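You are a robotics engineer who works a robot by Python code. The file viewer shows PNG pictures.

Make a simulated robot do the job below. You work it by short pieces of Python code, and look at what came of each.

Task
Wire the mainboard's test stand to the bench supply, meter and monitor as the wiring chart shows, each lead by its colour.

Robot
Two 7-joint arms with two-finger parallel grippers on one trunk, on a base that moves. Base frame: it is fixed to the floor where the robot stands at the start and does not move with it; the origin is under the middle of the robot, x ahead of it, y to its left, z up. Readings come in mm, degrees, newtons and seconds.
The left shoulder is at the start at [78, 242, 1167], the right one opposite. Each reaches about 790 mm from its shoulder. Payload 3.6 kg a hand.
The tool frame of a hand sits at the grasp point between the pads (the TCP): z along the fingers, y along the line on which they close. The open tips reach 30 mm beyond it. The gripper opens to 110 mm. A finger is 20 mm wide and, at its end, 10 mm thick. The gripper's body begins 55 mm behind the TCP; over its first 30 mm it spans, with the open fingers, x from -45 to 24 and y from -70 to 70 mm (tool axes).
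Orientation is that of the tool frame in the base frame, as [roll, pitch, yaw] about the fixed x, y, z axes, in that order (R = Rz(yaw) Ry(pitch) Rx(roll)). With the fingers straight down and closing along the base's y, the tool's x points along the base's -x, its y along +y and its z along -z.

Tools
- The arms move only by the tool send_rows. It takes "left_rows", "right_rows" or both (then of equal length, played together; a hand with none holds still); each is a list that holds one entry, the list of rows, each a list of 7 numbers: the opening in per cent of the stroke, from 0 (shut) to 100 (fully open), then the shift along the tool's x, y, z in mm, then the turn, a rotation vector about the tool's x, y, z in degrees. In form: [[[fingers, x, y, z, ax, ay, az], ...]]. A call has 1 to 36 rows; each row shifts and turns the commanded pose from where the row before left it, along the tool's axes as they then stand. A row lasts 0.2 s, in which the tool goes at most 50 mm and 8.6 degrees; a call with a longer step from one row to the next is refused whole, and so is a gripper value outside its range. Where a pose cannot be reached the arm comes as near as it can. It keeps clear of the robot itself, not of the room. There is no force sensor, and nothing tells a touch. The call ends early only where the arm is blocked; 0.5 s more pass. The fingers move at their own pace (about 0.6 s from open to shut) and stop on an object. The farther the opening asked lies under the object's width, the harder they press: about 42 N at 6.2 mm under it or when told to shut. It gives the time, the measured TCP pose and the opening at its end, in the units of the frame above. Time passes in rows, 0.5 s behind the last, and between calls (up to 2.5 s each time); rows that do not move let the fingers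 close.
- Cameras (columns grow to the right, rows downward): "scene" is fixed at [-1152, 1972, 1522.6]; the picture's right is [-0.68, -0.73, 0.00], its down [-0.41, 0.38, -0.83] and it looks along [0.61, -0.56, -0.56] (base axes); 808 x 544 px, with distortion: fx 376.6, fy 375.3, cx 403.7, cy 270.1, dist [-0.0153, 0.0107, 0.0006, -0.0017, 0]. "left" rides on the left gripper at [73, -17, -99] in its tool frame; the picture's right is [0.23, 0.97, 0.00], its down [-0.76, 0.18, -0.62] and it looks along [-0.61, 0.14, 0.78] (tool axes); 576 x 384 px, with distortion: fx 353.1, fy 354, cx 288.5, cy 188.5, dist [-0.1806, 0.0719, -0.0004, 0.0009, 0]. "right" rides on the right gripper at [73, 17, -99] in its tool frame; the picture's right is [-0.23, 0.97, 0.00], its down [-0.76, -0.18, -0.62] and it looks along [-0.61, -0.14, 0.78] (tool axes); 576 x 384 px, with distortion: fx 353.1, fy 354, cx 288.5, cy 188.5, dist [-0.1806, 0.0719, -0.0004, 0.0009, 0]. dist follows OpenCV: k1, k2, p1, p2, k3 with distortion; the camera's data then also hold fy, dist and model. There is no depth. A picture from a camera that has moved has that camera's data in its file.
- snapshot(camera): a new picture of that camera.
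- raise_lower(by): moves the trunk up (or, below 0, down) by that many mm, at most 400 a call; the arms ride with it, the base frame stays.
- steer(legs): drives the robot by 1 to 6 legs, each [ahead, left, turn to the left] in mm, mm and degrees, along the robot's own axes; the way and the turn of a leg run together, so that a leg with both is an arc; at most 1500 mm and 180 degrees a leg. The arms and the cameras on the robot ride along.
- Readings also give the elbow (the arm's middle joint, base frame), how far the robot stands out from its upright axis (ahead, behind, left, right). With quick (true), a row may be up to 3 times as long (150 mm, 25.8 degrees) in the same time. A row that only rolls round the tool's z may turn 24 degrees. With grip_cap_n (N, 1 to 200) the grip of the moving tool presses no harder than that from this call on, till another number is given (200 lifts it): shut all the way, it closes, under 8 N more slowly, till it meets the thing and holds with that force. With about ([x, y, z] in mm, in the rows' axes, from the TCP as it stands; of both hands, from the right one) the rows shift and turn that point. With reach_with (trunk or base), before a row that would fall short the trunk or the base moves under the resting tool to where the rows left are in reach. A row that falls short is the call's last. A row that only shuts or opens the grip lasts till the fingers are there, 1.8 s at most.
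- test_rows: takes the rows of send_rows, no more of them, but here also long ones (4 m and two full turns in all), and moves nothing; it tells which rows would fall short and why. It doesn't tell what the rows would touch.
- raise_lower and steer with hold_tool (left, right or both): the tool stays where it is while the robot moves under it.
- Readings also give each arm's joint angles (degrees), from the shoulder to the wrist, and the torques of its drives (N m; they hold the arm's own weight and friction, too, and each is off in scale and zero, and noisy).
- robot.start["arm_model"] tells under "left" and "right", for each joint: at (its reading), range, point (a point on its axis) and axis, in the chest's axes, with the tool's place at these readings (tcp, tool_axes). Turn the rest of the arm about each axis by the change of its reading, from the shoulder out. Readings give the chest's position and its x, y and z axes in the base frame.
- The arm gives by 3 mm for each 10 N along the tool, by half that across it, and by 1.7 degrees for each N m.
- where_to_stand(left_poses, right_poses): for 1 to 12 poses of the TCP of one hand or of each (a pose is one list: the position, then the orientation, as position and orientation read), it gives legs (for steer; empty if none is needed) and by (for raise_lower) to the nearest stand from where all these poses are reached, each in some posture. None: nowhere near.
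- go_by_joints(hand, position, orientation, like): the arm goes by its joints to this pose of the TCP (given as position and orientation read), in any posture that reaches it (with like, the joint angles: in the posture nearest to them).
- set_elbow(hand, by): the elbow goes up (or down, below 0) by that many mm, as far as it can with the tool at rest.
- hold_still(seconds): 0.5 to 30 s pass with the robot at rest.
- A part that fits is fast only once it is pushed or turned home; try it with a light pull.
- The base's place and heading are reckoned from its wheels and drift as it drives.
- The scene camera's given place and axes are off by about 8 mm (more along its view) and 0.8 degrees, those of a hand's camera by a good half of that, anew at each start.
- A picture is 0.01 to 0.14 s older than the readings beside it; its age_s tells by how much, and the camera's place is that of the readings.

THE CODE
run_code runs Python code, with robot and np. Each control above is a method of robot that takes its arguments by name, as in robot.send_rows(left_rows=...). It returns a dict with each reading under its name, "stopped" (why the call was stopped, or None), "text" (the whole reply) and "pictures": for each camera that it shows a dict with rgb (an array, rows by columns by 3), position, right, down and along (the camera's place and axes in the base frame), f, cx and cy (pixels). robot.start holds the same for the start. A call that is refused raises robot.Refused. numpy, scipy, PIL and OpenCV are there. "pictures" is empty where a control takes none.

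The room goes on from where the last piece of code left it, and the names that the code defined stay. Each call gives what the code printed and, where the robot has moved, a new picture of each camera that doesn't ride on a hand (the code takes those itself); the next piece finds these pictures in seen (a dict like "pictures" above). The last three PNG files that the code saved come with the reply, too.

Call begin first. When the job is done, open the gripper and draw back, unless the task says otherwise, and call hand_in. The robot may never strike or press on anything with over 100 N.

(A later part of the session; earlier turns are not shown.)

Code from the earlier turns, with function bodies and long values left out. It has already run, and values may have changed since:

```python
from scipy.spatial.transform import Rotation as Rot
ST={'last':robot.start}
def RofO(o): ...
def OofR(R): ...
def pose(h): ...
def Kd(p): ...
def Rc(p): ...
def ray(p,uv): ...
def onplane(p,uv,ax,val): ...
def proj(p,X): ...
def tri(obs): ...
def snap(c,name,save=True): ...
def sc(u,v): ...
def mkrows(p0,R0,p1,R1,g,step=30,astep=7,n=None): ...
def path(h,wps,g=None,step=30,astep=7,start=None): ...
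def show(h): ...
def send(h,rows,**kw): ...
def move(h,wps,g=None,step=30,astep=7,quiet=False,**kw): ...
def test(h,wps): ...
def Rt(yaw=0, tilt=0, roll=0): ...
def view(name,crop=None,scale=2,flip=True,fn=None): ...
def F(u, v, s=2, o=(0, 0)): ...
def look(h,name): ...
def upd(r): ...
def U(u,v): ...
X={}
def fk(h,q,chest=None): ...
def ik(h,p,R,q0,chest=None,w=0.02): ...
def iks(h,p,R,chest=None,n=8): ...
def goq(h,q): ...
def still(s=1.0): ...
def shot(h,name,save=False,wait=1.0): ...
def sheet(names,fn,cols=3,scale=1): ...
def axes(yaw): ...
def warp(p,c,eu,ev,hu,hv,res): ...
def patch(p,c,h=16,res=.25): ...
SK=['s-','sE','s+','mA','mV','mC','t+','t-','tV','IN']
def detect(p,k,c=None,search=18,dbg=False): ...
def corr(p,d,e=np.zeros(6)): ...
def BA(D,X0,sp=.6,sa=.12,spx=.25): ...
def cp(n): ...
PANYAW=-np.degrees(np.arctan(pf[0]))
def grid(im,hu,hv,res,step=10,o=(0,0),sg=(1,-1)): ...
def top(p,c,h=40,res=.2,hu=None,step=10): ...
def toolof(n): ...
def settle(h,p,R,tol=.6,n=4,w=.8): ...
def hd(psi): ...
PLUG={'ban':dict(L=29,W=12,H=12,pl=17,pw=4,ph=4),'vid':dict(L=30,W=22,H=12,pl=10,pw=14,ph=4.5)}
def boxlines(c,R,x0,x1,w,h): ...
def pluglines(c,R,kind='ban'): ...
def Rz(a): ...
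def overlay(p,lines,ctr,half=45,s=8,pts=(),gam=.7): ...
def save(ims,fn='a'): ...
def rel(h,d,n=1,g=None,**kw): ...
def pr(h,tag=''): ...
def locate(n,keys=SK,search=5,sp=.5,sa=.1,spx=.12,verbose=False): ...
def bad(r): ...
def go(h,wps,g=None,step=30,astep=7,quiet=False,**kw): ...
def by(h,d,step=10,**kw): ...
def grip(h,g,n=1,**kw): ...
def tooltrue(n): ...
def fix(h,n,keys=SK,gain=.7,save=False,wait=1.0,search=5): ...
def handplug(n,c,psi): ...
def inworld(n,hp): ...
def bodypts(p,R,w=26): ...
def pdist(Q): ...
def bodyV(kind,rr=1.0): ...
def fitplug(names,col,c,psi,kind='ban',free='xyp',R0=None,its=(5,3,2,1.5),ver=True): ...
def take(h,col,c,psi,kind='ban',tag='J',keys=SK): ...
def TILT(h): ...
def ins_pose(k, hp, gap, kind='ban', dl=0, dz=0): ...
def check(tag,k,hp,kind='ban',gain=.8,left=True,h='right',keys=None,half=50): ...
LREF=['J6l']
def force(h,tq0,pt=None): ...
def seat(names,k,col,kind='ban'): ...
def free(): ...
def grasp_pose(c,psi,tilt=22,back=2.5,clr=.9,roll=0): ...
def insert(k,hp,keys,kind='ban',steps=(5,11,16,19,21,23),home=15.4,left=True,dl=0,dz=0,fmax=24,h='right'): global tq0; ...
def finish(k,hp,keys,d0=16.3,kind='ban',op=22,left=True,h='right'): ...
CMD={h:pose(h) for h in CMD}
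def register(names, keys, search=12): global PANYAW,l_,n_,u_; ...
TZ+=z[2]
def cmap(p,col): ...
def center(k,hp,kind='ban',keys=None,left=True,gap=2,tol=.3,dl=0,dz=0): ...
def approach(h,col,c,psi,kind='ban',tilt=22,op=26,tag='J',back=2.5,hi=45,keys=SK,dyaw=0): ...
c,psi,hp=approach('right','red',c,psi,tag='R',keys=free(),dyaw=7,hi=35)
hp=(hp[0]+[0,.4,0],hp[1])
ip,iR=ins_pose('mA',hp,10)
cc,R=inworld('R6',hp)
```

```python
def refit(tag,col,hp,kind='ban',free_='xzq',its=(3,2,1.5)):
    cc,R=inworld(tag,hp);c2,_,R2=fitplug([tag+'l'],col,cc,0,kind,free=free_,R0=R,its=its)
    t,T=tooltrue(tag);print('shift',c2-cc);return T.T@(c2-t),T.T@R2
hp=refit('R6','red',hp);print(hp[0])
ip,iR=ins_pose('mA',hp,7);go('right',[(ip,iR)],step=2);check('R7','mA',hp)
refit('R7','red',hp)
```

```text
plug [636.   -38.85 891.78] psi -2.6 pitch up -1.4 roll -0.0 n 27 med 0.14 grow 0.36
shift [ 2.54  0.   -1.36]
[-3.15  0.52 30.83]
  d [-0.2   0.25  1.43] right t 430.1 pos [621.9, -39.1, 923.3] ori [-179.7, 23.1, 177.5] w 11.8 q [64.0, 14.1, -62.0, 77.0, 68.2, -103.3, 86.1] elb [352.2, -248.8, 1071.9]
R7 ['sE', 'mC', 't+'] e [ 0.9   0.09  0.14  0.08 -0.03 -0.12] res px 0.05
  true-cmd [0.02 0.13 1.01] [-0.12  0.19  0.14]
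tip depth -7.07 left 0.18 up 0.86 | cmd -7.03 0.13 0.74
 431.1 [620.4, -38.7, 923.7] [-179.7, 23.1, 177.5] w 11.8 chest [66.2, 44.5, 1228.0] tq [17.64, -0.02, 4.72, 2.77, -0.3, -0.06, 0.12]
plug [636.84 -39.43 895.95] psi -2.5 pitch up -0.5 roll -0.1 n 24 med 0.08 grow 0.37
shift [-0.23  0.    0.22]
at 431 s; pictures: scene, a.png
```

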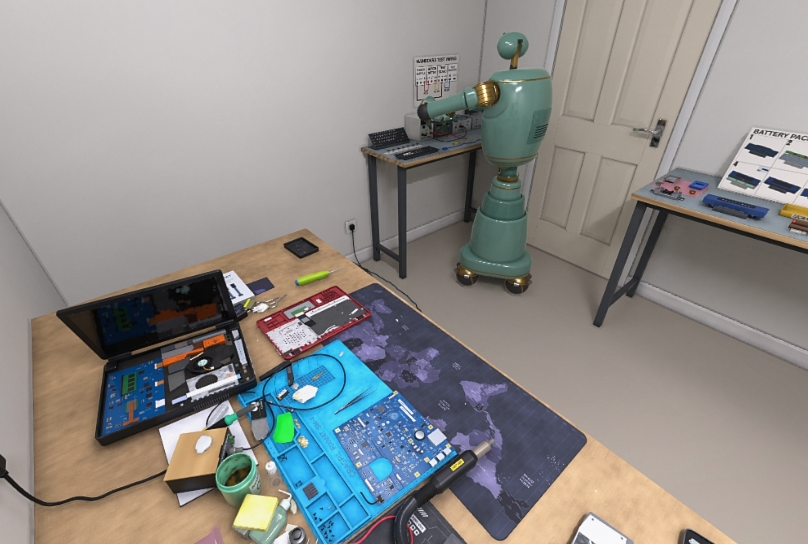

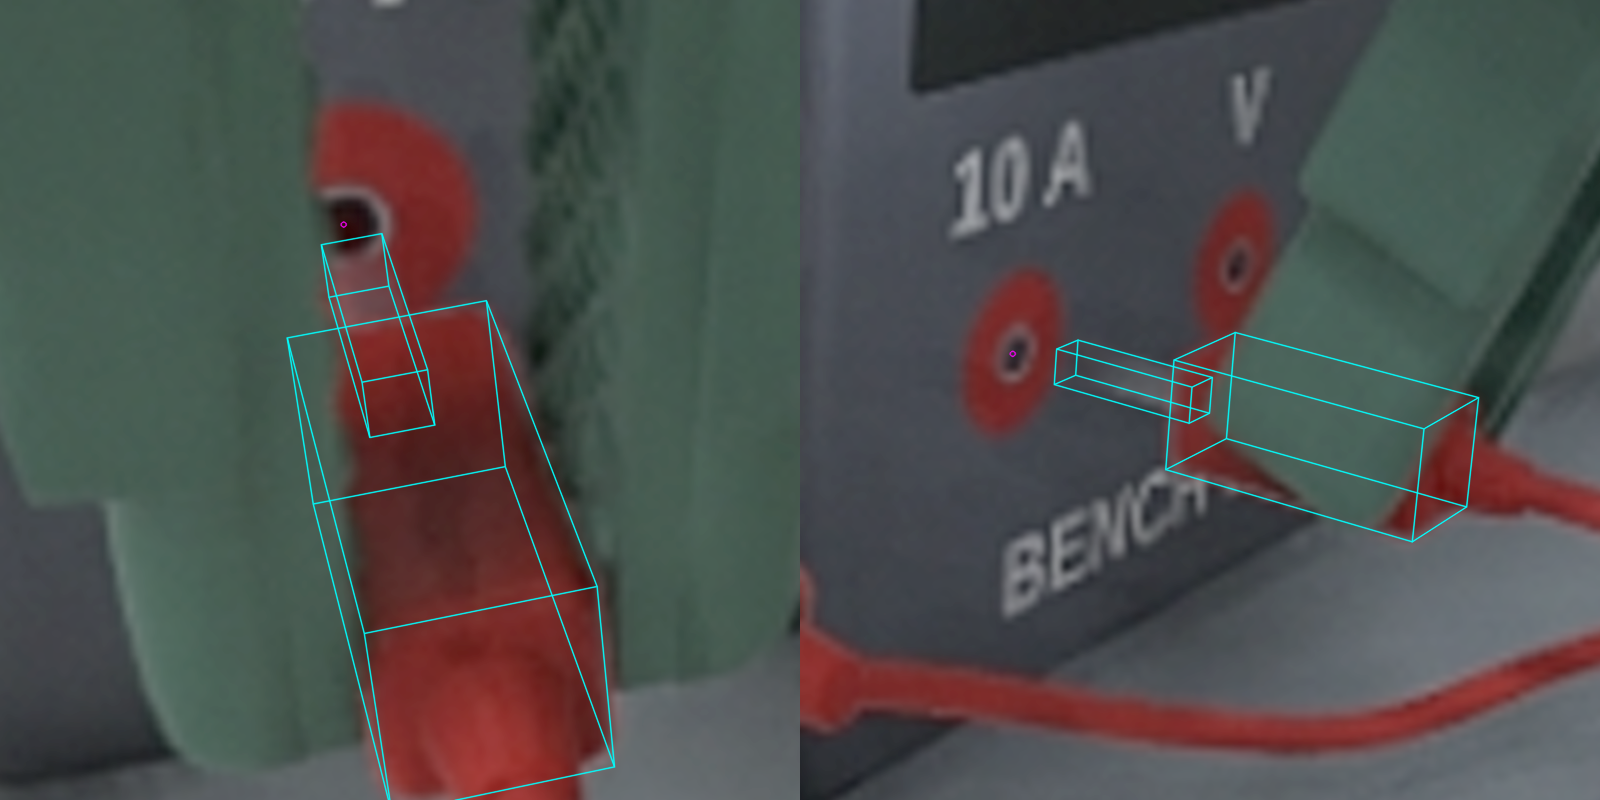

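```python
hp=(hp[0]+Rt(0,23).T@[-.2,-.1,.35],hp[1])
center('mA',hp)
import shutil;shutil.copy('a.png','b.png')
r=insert('mA',hp,None)
```

```text
CE ['sE', 'mC', 't+'] e [-0.16  0.4  -1.07 -0.05  0.05  0.02] res px 0.03
  true-cmd [ 1.91  0.93 -0.16] [-0.13  0.14  0.11]
tip depth -0.20 left 1.04 up -0.27 | cmd -0.54 0.83 -0.18
 433.3 [627.9, -38.5, 922.5] [-179.7, 23.1, 177.5] w 11.8 chest [66.2, 44.5, 1228.0] tq [17.87, 0.17, 4.7, 2.91, -0.29, -0.06, 0.12]
CE ['sE', 'mC', 't+'] e [ 0.37 -0.26 -0.44 -0.03  0.01  0.01] res px 0.02
  true-cmd [-0.72  0.33 -0.46] [ 0.25 -0.08 -0.4 ]
tip depth -2.70 left 0.10 up -0.41 | cmd -2.55 0.04 -0.31
 435.0 [625.5, -38.8, 923.1] [179.7, 23.3, 176.9] w 11.8 chest [66.2, 44.5, 1228.0] tq [17.77, -0.24, 4.73, 2.85, -0.29, -0.04, 0.13]
CE ['sE', 'mC', 't+'] e [ 0.08  0.55  0.58 -0.02 -0.02  0.03] res px 0.01
  true-cmd [-0.26  0.63 -0.18] [-0.45 -0.13  0.12]
tip depth -2.21 left 0.51 up -0.06 | cmd -2.16 0.38 -0.02
 436.5 [626.0, -39.8, 922.8] [-179.5, 23.3, 177.7] w 11.8 chest [66.2, 44.5, 1228.0] tq [17.78, 0.11, 4.58, 2.8, -0.3, -0.06, 0.13]
CE ['sE', 'mC', 't+'] e [ 2.29 -0.34  0.57  0.02 -0.06 -0.05] res px 0.02
  true-cmd [ 0.37 -1.08  0.18] [ 0.25 -0.05  0.13]
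tip depth -1.57 left -0.85 up 0.21 | cmd -1.66 -0.75 0.16
 438.0 [626.8, -40.9, 923.9] [179.7, 23.2, 177.4] w 11.8 chest [66.2, 44.5, 1228.0] tq [17.71, -0.12, 4.71, 2.84, -0.29, -0.04, 0.14]
IN0 ['sE', 'mC', 't+'] e [ 0.36 -0.4   0.47 -0.03 -0.03 -0.04] res px 0.02
  true-cmd [0.04 0.13 0.29] [ 0.17  0.18 -0.02]
tip depth 4.94 left 0.19 up 0.13 | cmd 5.00 0.00 0.00
 441.2 [634.4, -40.7, 923.3] [179.8, 23.0, 177.3] w 11.8 chest [66.0, 44.4, 1228.0] tq [19.64, -0.51, 5.36, 3.33, -0.63, 0.27, 0.08]
F [1.91 1.05 1.64]
IN1 ['sE', 'mV', 'mC', 't+'] e [ 0.55  0.13 -0.37  0.06 -0.   -0.03] res px 0.04
  true-cmd [-0.88  0.03  0.23] [0.2  0.13 0.06]
tip depth 10.05 left 0.13 up 0.12 | cmd 11.00 0.00 0.00
 443.6 [639.4, -41.0, 921.9] [179.8, 23.1, 177.3] w 11.8 chest [65.6, 44.4, 1228.0] tq [19.41, -0.06, 5.05, 2.7, -0.75, 0.27, 0.09]
F [3.67 0.87 0.03]
IN2 ['sE', 'mV', 'mC', 't+'] e [ 1.39 -0.28  0.16 -0.04 -0.03  0.  ] res px 0.03
  true-cmd [-2.13  0.18  0.41] [0.13 0.39 0.01]
tip depth 13.68 left 0.14 up 0.10 | cmd 16.00 0.00 0.00
 445.9 [643.0, -40.1, 923.2] [179.9, 22.9, 177.3] w 11.8 chest [64.3, 46.0, 1228.3] tq [20.43, -0.34, 5.23, 2.67, -1.08, 0.59, 0.06]
F [ 7.34  2.   -0.43]
IN3 ['sE', 'mV', 'mC', 't+'] e [-0.52  0.59  0.83  0.02 -0.02 -0.03] res px 0.04
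  true-cmd [-2.53  0.1   0.37] [0.23 0.32 0.12]
tip depth 16.31 left 0.18 up 0.11 | cmd 19.00 0.00 0.00
 447.6 [644.4, -39.0, 922.9] [179.8, 22.8, 177.4] w 11.8 chest [64.1, 46.2, 1228.3] tq [20.8, 0.79, 5.48, 2.1, -1.53, 0.43, 0.09]
F [ 9.24  0.71 -0.79]
IN4 ['sE', 'mV', 'mC', 't+'] e [ 2.01  0.78 -0.02 -0.02 -0.03  0.03] res px 0.04
  true-cmd [-4.36  0.16  0.6 ] [0.26 0.66 0.15]
tip depth 16.32 left 0.18 up 0.06 | cmd 21.00 0.00 0.00
 449.2 [644.6, -39.0, 923.1] [179.8, 22.5, 177.4] w 11.8 chest [64.0, 45.6, 1226.7] tq [23.45, 1.42, 6.42, 2.1, -2.26, 0.55, 0.06]
F [13.05  0.27  1.4 ]
HOME
at 449 s; pictures: scene, b.png, a.png
```

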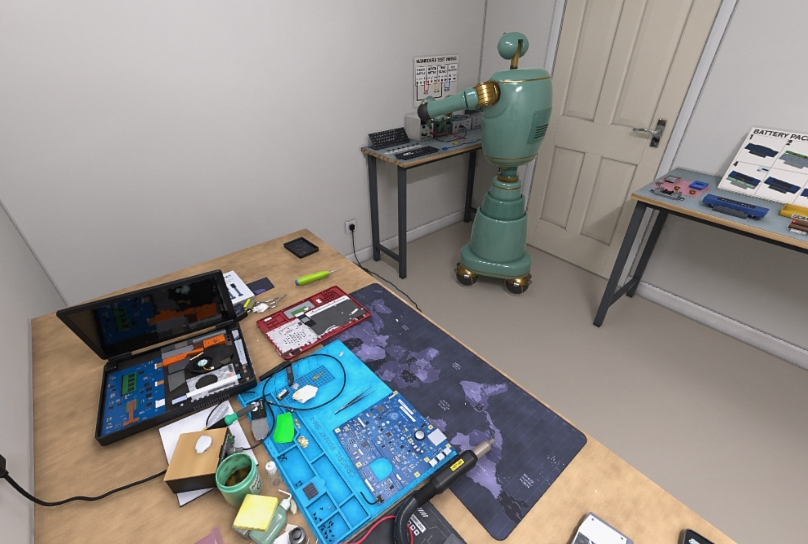

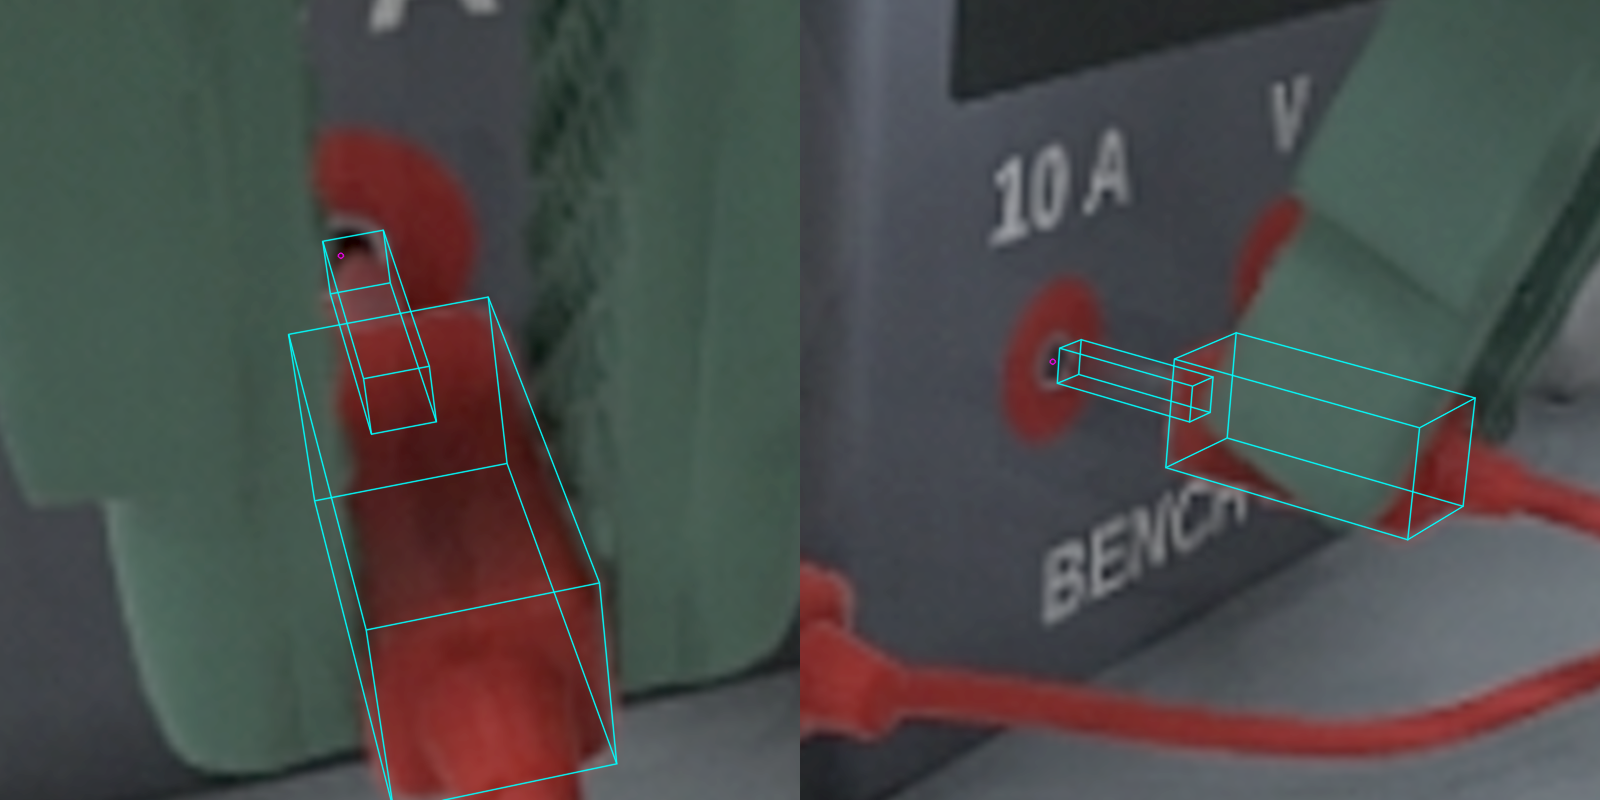

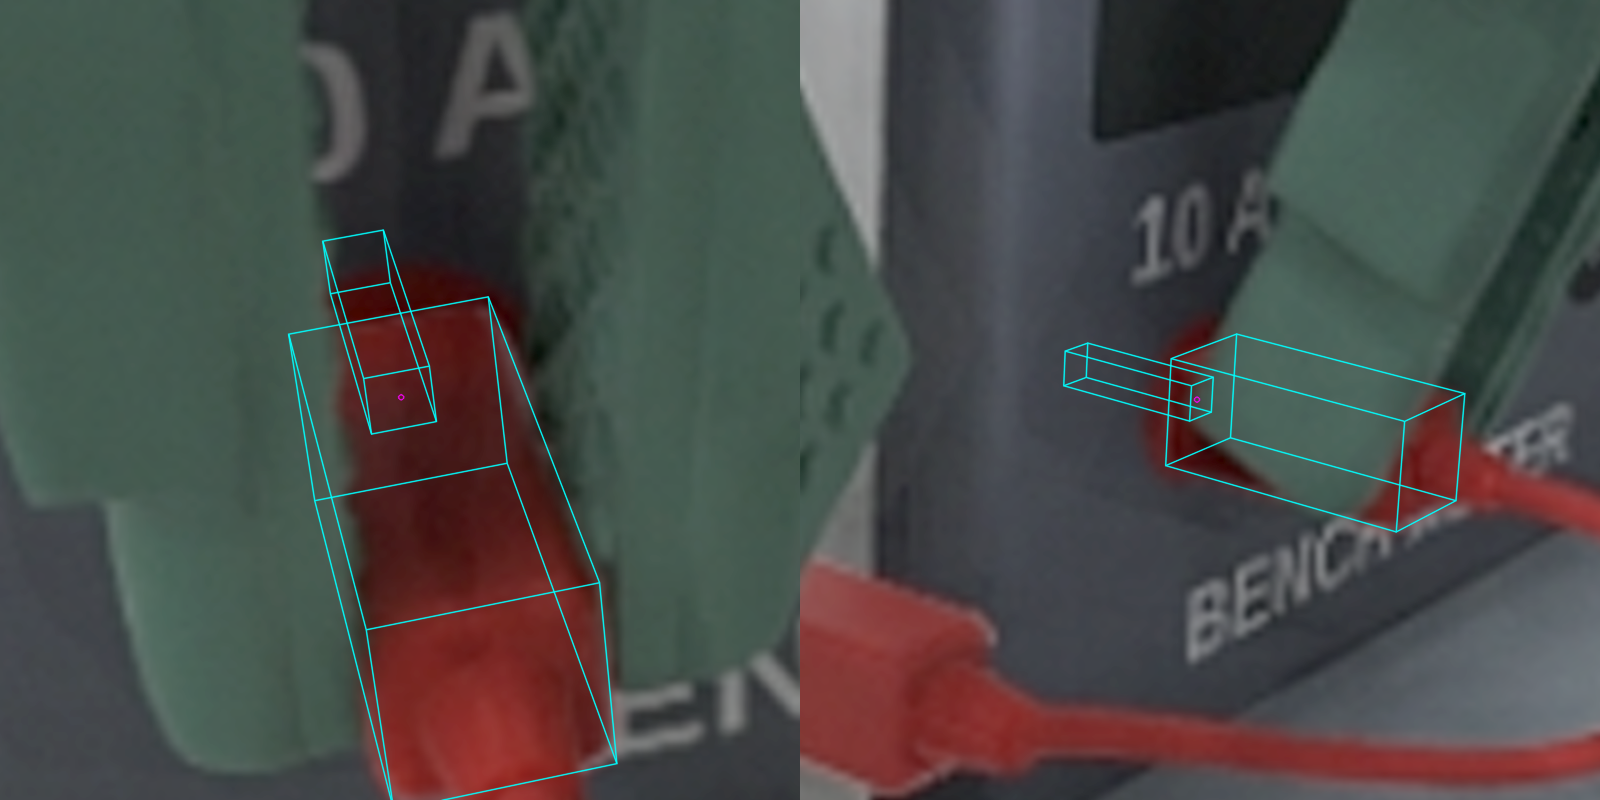

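```python
finish('mA',hp,None,d0=16.2)
fix('right','R8',free());fix('left','R8l',free(),save=True,wait=0)
save(seat(['R8','R8l'],'mA','red'),'b')
go('left',[([530,200,1040],Rt(-86,36))],step=25)
go('right',[([470,-130,1080],Rt(10,-8))],g=100);fix('right','S0',free(),save=True)
```

```text
FI1 ['sE', 'mV', 'mC', 't+'] e [ 0.94  1.08 -0.67  0.06  0.   -0.  ] res px 0.05
  true-cmd [ 1.57 -0.28  0.07] [ 0.35 -0.14  0.24]
tip depth 16.24 left 0.15 up 0.17 | cmd 14.60 0.00 0.00
 451.8 [644.0, -39.1, 922.5] [179.6, 23.3, 177.5] w 11.8 chest [65.3, 45.8, 1226.6] tq [17.3, 0.39, 4.16, 2.94, 0.06, -0.45, 0.16]
F [-5.09 -1.62  1.39]
FI3 ['sE', 'mV', 'mC', 't+'] e [ 0.07 -0.44  0.37 -0.09 -0.01 -0.  ] res px 0.04
  true-cmd [-0.59  0.    0.09] [ 0.22 -0.1   0.09]
tip depth 16.25 left 0.15 up 0.17 | cmd 16.80 0.00 0.00
 453.9 [644.1, -39.0, 922.6] [179.8, 23.3, 177.4] w 11.8 chest [64.7, 46.2, 1227.6] tq [18.23, 0.12, 4.42, 2.51, -0.4, 0.12, 0.1]
F [ 1.54  0.36 -0.89]
grip 23.7
  d [-1.33  0.63 -1.02] right t 456.9 pos [596.8, -37.5, 967.5] ori [179.7, 23.3, 177.3] w 23.7 q [65.0, 16.5, -59.9, 87.7, 75.8, -115.1, 95.5] elb [351.3, -260.5, 1078.3]
R8 ['sE', 'mC', 't+'] e [ 1.54 -0.05 -0.7  -0.03 -0.01 -0.03] res px 0.05
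  true-cmd [-0.29  0.01 -1.95] [ 0.23 -0.07  0.12]
R8l ['sE', 'mC', 'tV'] e [ 0.16  0.3  -0.65 -0.03  0.02 -0.  ] res px 0.06
  true-cmd [ 0.18 -0.02 -0.33] [-0.02 -0.04  0.03]
plug [662.43 -40.56 895.32] psi -2.7 pitch up 0.0 roll 0.0 n 106 med 0.23 grow 1.12
mA gap -1.31 left 0.16 up 0.55
  d [ 0.6 -2.5  0.4] left t 459.6 pos [530.6, 197.5, 1040.4] ori [-179.6, 35.8, 94.1] w 109.9 q [81.2, 48.4, -74.1, 97.6, 127.0, -80.5, -19.2] elb [305.1, 504.2, 1168.7]
  d [-1.1 -2.5  0.3] right t 461.5 pos [468.9, -132.5, 1080.3] ori [179.9, -7.9, -170.0] w 110.1 q [89.9, 38.0, -73.4, 103.2, 146.8, -137.8, 108.3] elb [345.2, -366.4, 1204.5]
S0 ['t+', 'IN'] e [ 0.83 -0.04 -0.46  0.04 -0.03  0.09] res px 0.05
  true-cmd [-0.29 -1.62  0.39] [ 0.06 -0.05  0.08]
at 462 s; pictures: scene, R8l.png, b.png, S0.png
```

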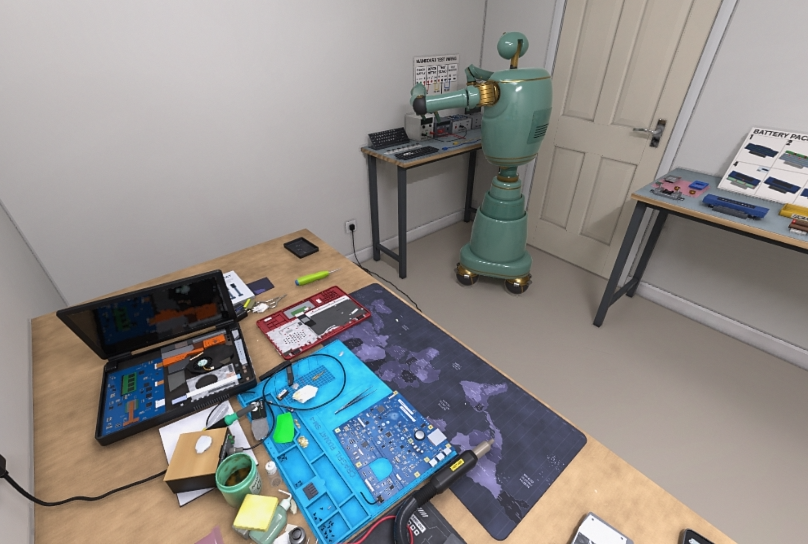

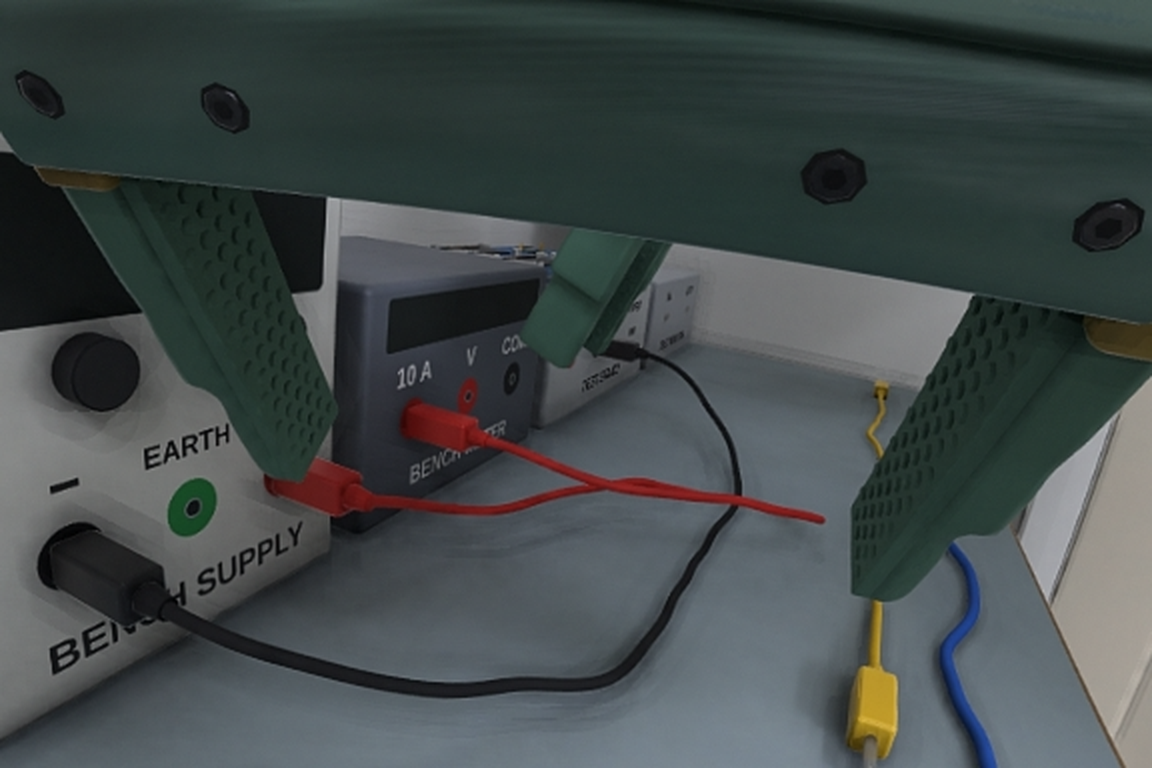

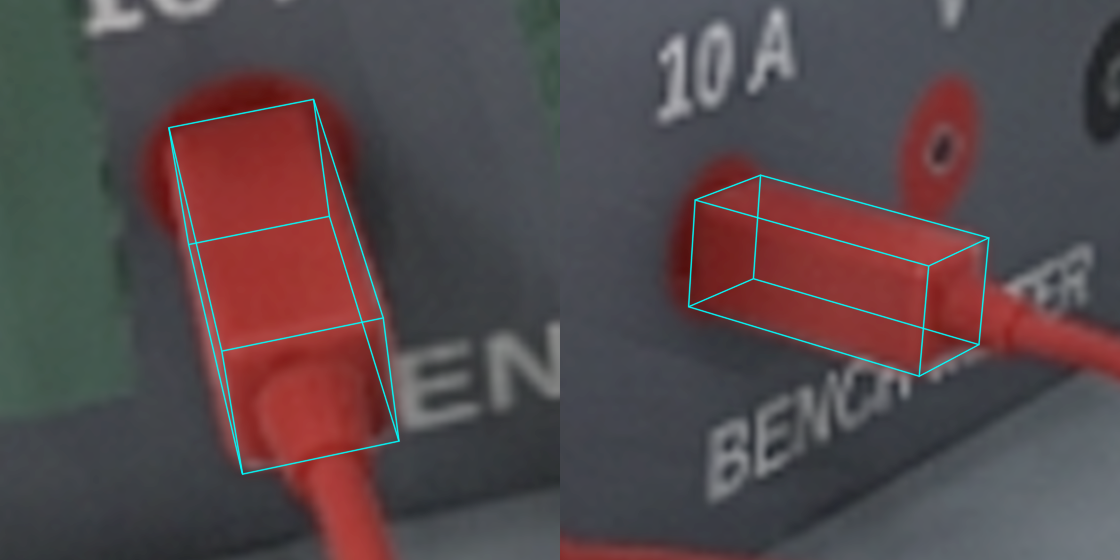

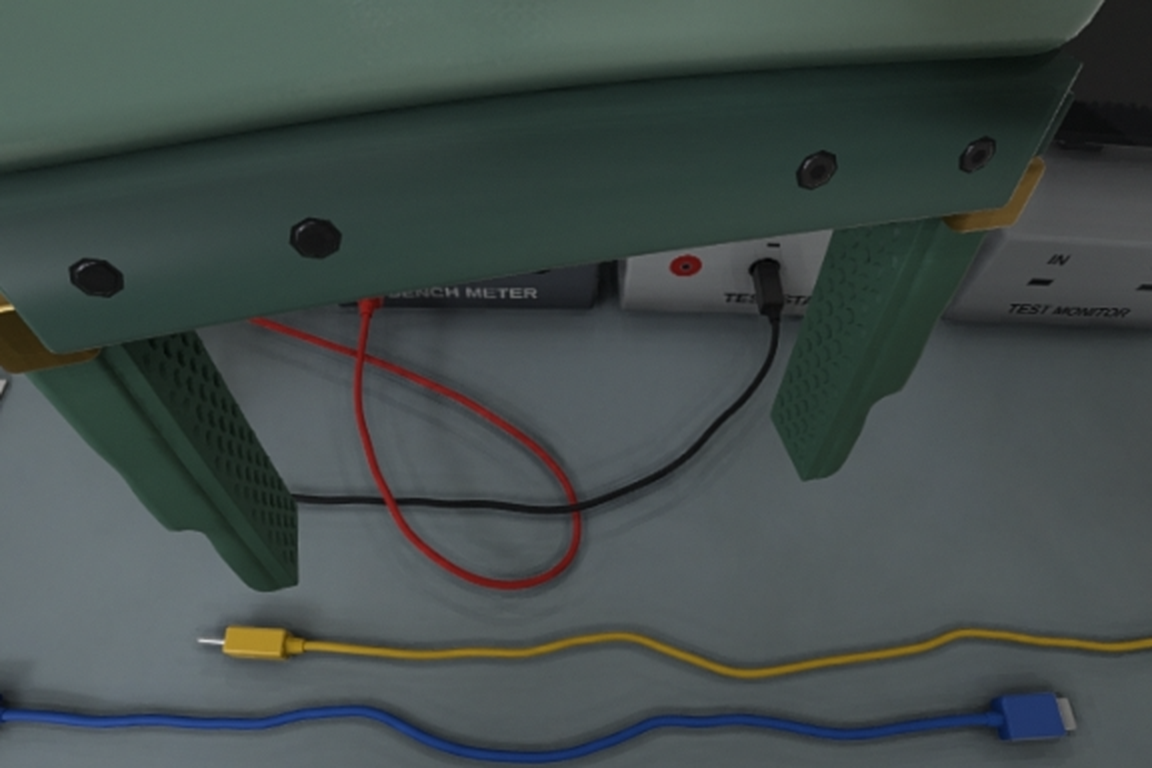

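```python
c0=onplane(cp('O2'),F(782,297),2,TZ+6);print(c0,onplane(cp('Q9'),F(843,330),2,TZ+6))
gp,gR=grasp_pose([c0[0],c0[1],0],-88)
W=[([480,-330,1020],Rt(-30,20)),([460,-450,960],Rt(-80,22)),(gp+[0,0,50],gR)]
test('right',W+[(gp,gR)])
q=np.array(ST['last']['right_joint angles'])
for p,R in W+[(gp,gR)]:
    q,e,m=ik('right',np.array(p,float),R,q);print(q.round(),round(e,1),fk('right',q)[2][3].round())
```

```text
[ 444.07 -501.78  856.6 ] [ 446.8  -499.95  856.6 ]
every row is in reach
[  80.   72.  -76.  119.   98. -104.  109.] 0.0 [ 203. -485. 1198.]
[  71.   75.  -76.  104.   95. -107.  145.] 0.0 [ 185. -490. 1185.]
[  61.   77.  -69.   99.   92. -103.  145.] 0.0 [ 170. -494. 1176.]
[ 46.  72. -57.  94.  84. -99. 143.] 0.0 [ 172. -485. 1142.]
at 462 s; pictures: scene
```

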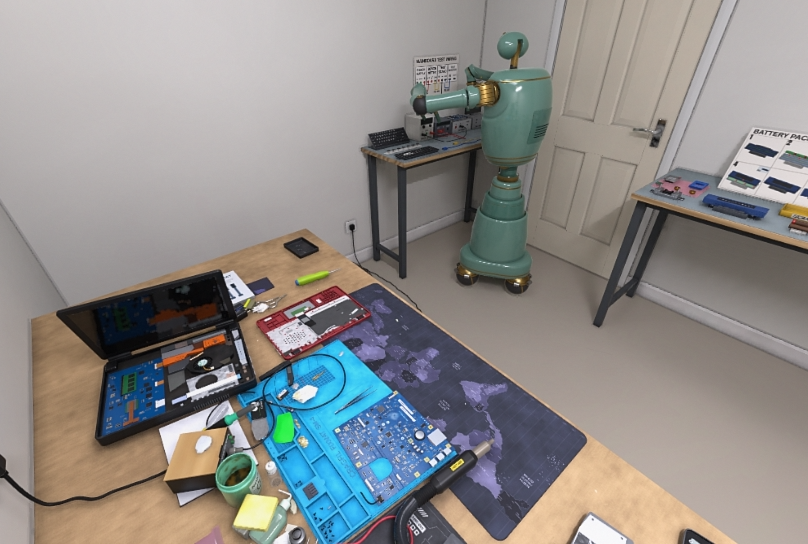

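```python
for w in W: go('right',[w],g=26)
fix('right','S9',free(),save=True)
c,psi,R=fitplug(['S9'],'yellow',[446,-501,TZ+6],-90,its=(7,5,3,2,1.5))
save([overlay(cp('S9'),pluglines(c,R),c)])
```

```text
d [ 1.3 -0.1  2.7] right t 464.3 pos [481.3, -330.1, 1022.7] ori [180.0, 19.8, 150.3] w 28.2 q [67.3, 70.1, -60.1, 118.7, 99.6, -111.3, 110.2] elb [205.2, -481.1, 1173.3]
  d [-2.  -0.1  1.5] right t 466.4 pos [458.0, -450.1, 961.5] ori [179.9, 21.8, 100.2] w 28.2 q [61.9, 74.7, -64.7, 104.6, 94.8, -111.2, 145.3] elb [178.9, -489.6, 1171.1]
  d [-0.89 -0.25  1.03] right t 467.3 pos [442.7, -488.3, 934.1] ori [-180.0, 21.9, 91.8] w 28.2 q [58.1, 76.7, -65.3, 99.1, 92.0, -104.7, 145.4] elb [169.0, -493.3, 1172.4]
  true-cmd [-0.8  -0.3   0.01] [ 0.1   0.01 -0.15]
plug [ 445.25 -502.02  856.6 ] psi -93.3 pitch up 0.0 roll 0.0 n 82 med 0.1 grow 1.16
at 468 s; pictures: scene, S9.png, a.png
```

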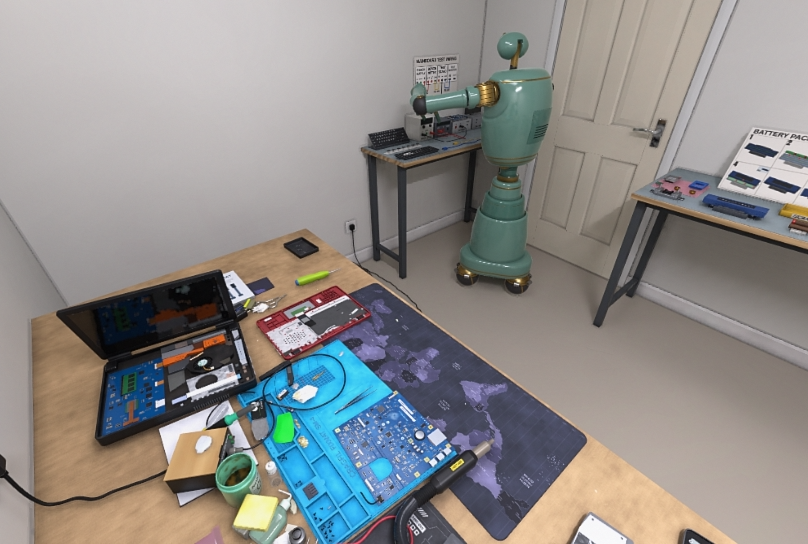

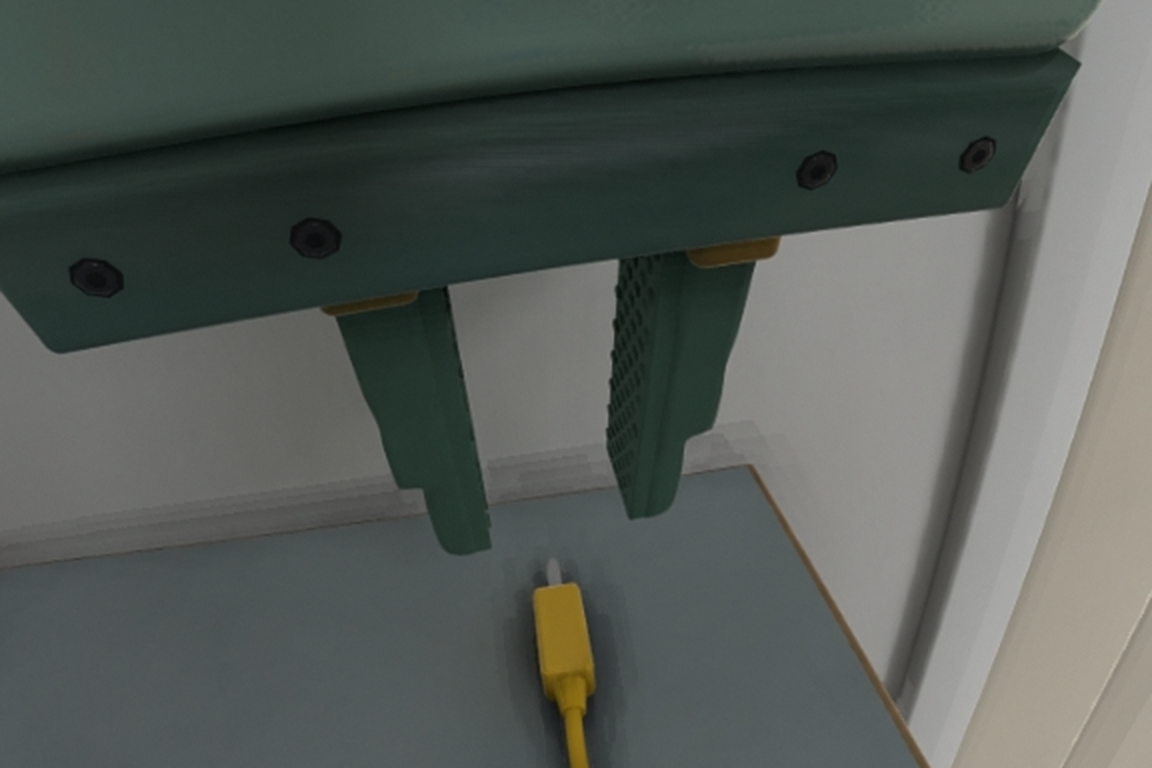

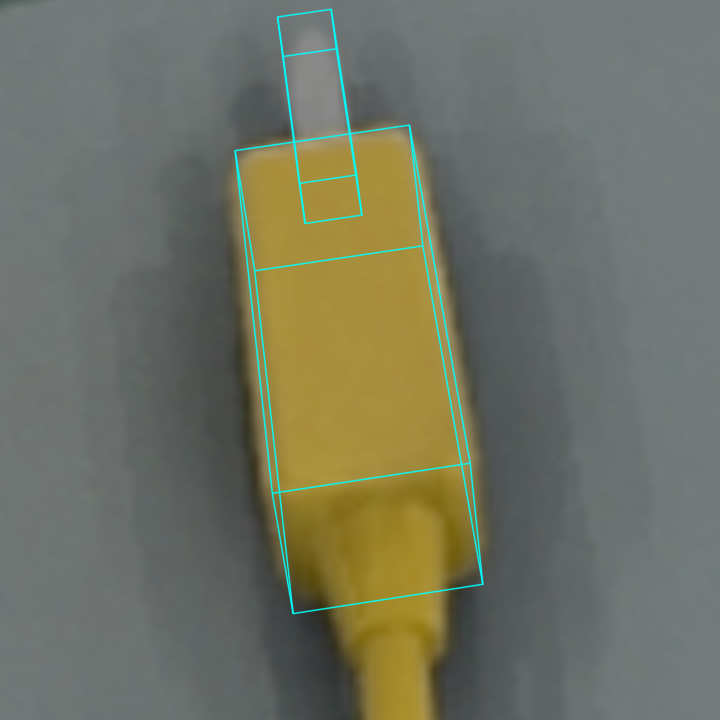

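```python
c,psi,hp=approach('right','yellow',c,psi,tag='S',keys=free(),hi=35)
if hp[0][2]>30.6: by('right',[0,0,-.8],step=2)
hp=take('right','yellow',c,psi,tag='S',keys=free());hp=(hp[0]+[0,.4,0],hp[1])
ip,iR=ins_pose('t+',hp,12)
go('right',[([530,-450,945],Rt(-70,22)),([570,-370,975],Rt(-45,22)),([580,-280,985],Rt(-15,22)),([585,-213,965],iR)],step=15,astep=5)
fix('right','S5',free(),save=True);fix('left','S5l',free(),save=True,wait=0)
```

```text
panel clearance 152.8
  d [0.46 0.31 3.43] right t 469.4 pos [446.5, -488.0, 906.5] ori [-179.7, 21.8, 86.9] w 28.2 q [56.3, 73.2, -66.3, 94.7, 89.9, -103.2, 149.2] elb [177.0, -488.1, 1158.0]
  true-cmd [-1.17 -0.64  1.65] [0.11 0.15 0.17]
plug [ 444.23 -504.01  856.6 ] psi -93.3 pitch up 0.0 roll 0.0 n 87 med 0.07 grow 0.85
  true-cmd [-0.87  2.56  0.63] [0.12 0.15 0.07]
plug [ 444.6  -502.17  856.6 ] psi -93.1 pitch up 0.0 roll 0.0 n 88 med 0.09 grow 0.51
  d [-0.94  1.26  1.93] right t 473.9 pos [444.4, -487.2, 885.0] ori [-179.7, 21.8, 86.9] w 28.2 q [54.4, 71.8, -66.9, 92.7, 87.1, -99.8, 148.2] elb [183.3, -481.0, 1147.5]
  true-cmd [-0.22  0.07  1.37] [ 0.16  0.15 -0.1 ]
plug [ 444.7  -504.17  856.6 ] psi -93.1 pitch up 0.0 roll 0.0 n 89 med 0.11 grow 0.58
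in hand [-4.29  0.53 31.71]
  d [-0.09 -1.56  1.81] right t 475.3 pos [445.2, -490.0, 884.4] ori [-179.7, 21.8, 86.9] w 28.2 q [54.3, 71.9, -66.9, 92.6, 87.0, -99.6, 148.0] elb [183.3, -481.0, 1147.5]
  true-cmd [-0.52  0.8  -0.22] [ 0.15  0.08 -0.15]
plug [ 444.94 -500.45  856.6 ] psi -93.1 pitch up 0.0 roll 0.0 n 90 med 0.1 grow 0.2
in hand [-2.28  0.95 28.67]
grip 11.8
 477.4 [445.6, -490.1, 883.9] [-179.7, 21.8, 86.9] w 11.8 chest [65.5, 45.1, 1225.4] tq [10.79, 8.69, 5.6, 0.1, -0.22, -0.28, 0.12]
  d [0.7  0.39 0.84] right t 478.6 pos [445.9, -487.9, 913.4] ori [-179.7, 21.8, 86.9] w 11.8 q [56.7, 73.7, -65.6, 95.3, 91.0, -104.5, 149.4] elb [176.4, -488.4, 1163.1]
  true-cmd [0.15 0.21 0.  ] [0.05 0.14 0.01]
  d [ 3.2  1.  -0.5] right t 485.2 pos [588.2, -212.0, 964.5] ori [-179.7, 22.1, 177.3] w 11.8 q [65.7, 44.4, -62.1, 97.6, 83.4, -100.3, 79.9] elb [297.8, -396.7, 1114.4]
S5 ['mV', 'mC', 'tV', 'IN'] e [ 1.08  0.82  0.43  0.01 -0.06  0.03] res px 0.04
  true-cmd [ 2.15  0.58 -1.72] [-0.23 -0.1  -0.18]
S5l ['sE', 'mV', 'tV'] e [ 0.84  1.11 -0.31  0.04 -0.02  0.01] res px 0.07
  true-cmd [ 0.43 -2.66 -0.52] [ 0.09  0.32 -0.12]
at 486 s; pictures: scene, S2.png, S5.png, S5l.png
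```

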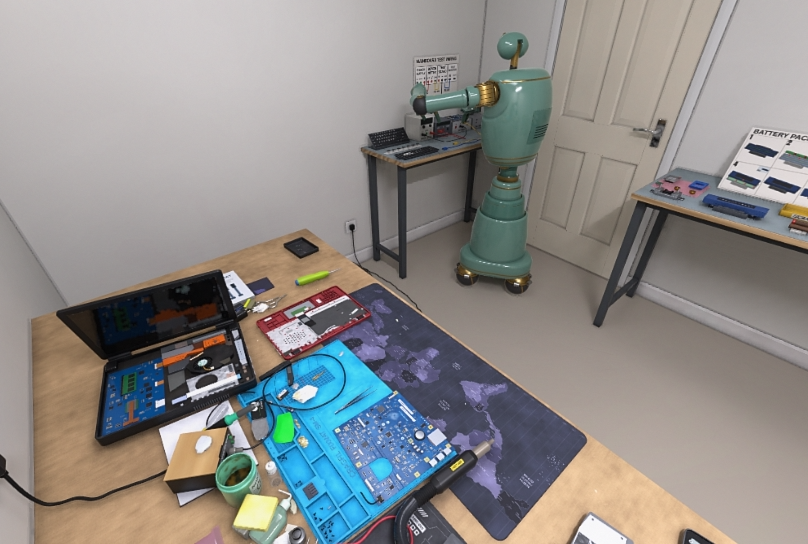

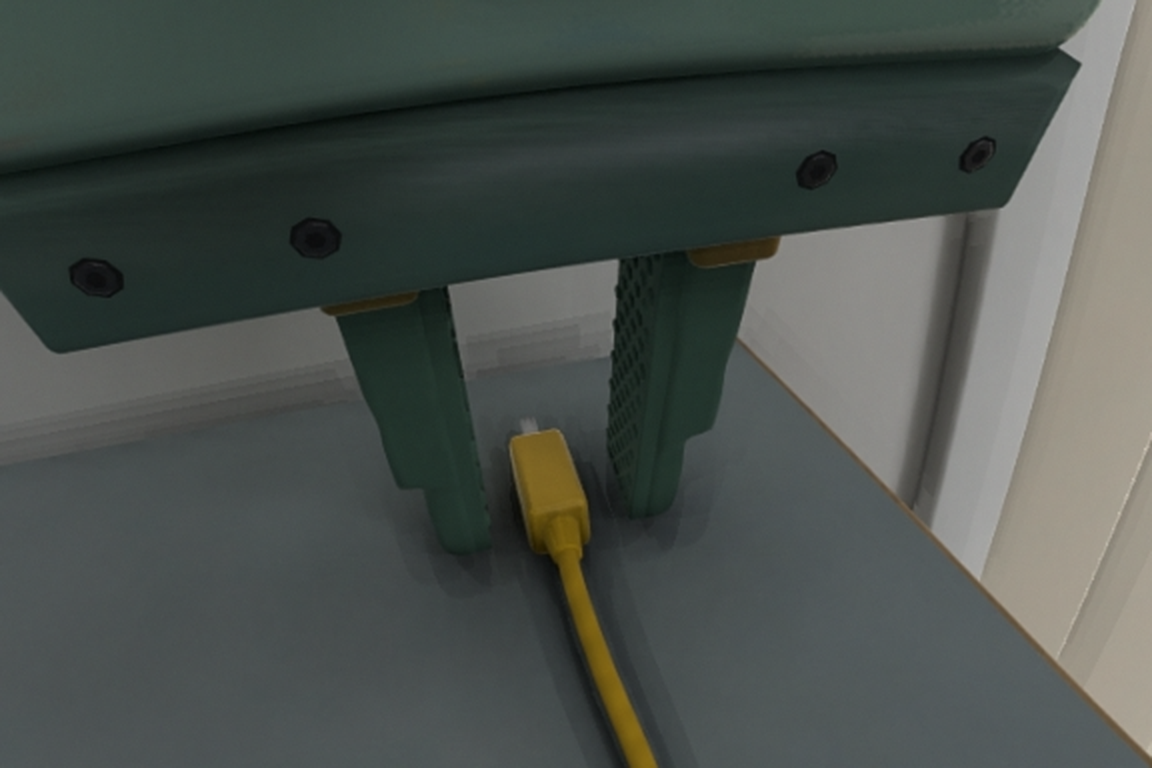

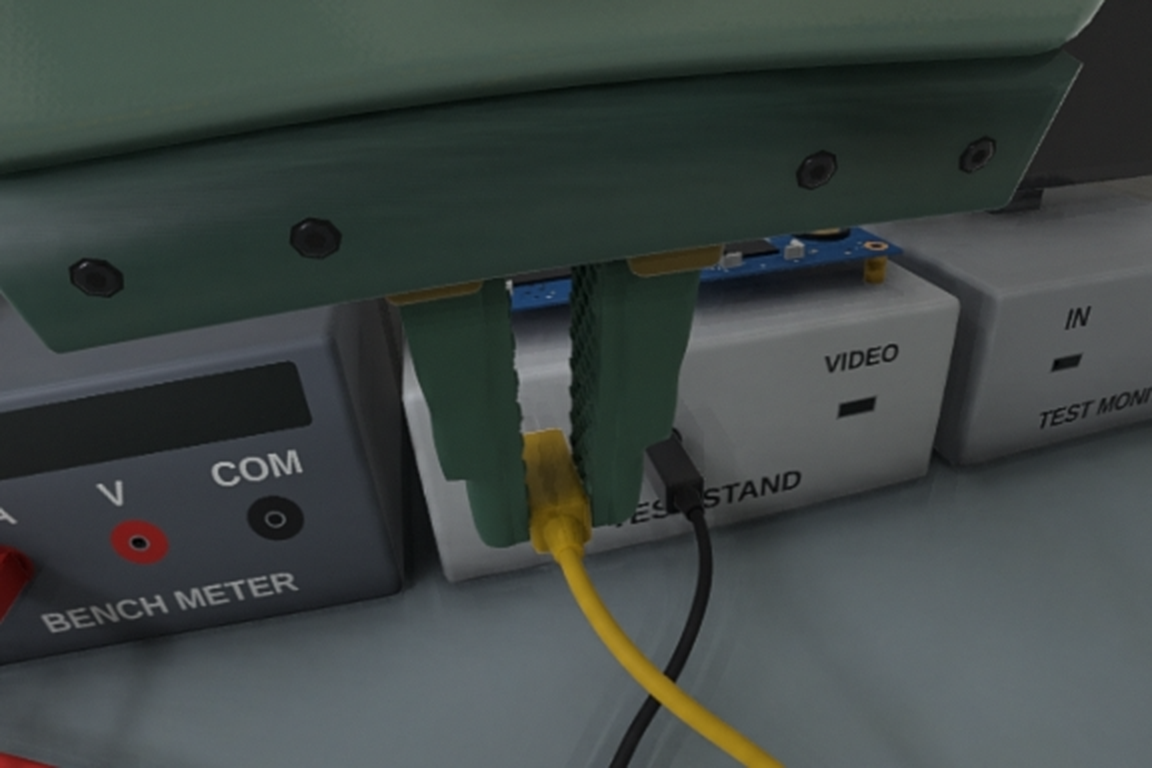

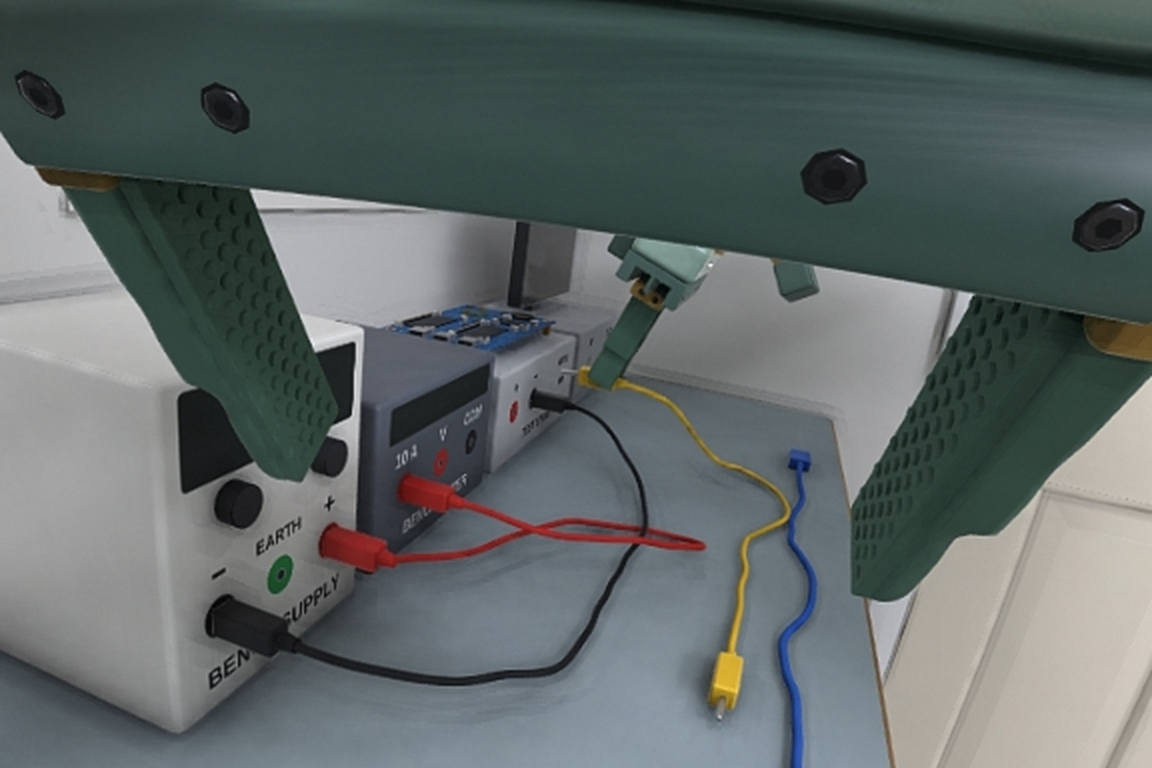

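```python
def ins_pose(k,hp,gap,kind='ban',dl=0,dz=0,h='right'):
    g=PLUG[kind];n,l,u=axes(PANYAW);R=Rz(PANYAW)@hp[1].T
    if np.degrees(Rot.from_matrix(R@CMD[h][1].T).magnitude())<RTOL: R=CMD[h][1]
    tip=X[k]-n*gap+l*dl+u*dz
    return tip-R@(hp[0]+hp[1][:,0]*(g['pl']+g['L']/2)),R
RTOL=.55
ip,iR=ins_pose('t+',hp,10)
go('right',[(ip+[-10,0,5],iR),(ip,iR)],step=10)
go('left',[([550,60,1010],Rt(-84,36)),([560,-50,975],Rt(-84,36))],step=20)
fix('left','S6l',free(),save=True);LREF[0]='S6l'
check('S6','t+',hp);hp2=refit('S6','yellow',hp);print(hp2[0])
```

```text
d [ 0.91 -0.4   2.82] right t 488.1 pos [614.3, -213.8, 923.0] ori [-179.7, 22.1, 177.3] w 11.8 q [63.2, 39.7, -62.2, 87.2, 76.9, -92.6, 72.2] elb [306.2, -376.8, 1093.5]
  d [2.7 0.3 2.9] left t 491.3 pos [562.7, -49.7, 977.9] ori [179.9, 36.2, 95.8] w 109.9 q [79.9, 7.7, -81.0, 70.1, 106.5, -67.6, -9.2] elb [386.5, 298.2, 1139.0]
S6l ['mV', 'mC', 't+'] e [ 0.16  1.74 -0.57  0.1   0.01 -0.02] res px 0.06
  true-cmd [1.84 0.11 2.25] [-0.04 -0.05  0.04]
S6 ['mV', 'mC', 'tV'] e [ 1.02  0.69  0.41 -0.03 -0.04  0.05] res px 0.02
  true-cmd [0.64 0.26 1.2 ] [-0.13 -0.01 -0.1 ]
tip depth -9.37 left 0.16 up 1.21 | cmd -9.50 0.17 0.96
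 493.3 [614.1, -213.9, 922.8] [-179.7, 22.1, 177.3] w 11.8 chest [65.7, 45.0, 1225.0] tq [16.37, 3.59, 5.8, 1.86, -0.21, 0.02, 0.14]
plug [ 628.95 -213.48  894.79] psi -2.8 pitch up -0.5 roll -0.2 n 24 med 0.1 grow 0.54
shift [ 2.06  0.   -0.85]
[-3.87  0.51 30.24]
at 493 s; pictures: scene, S6l.png, a.png
```

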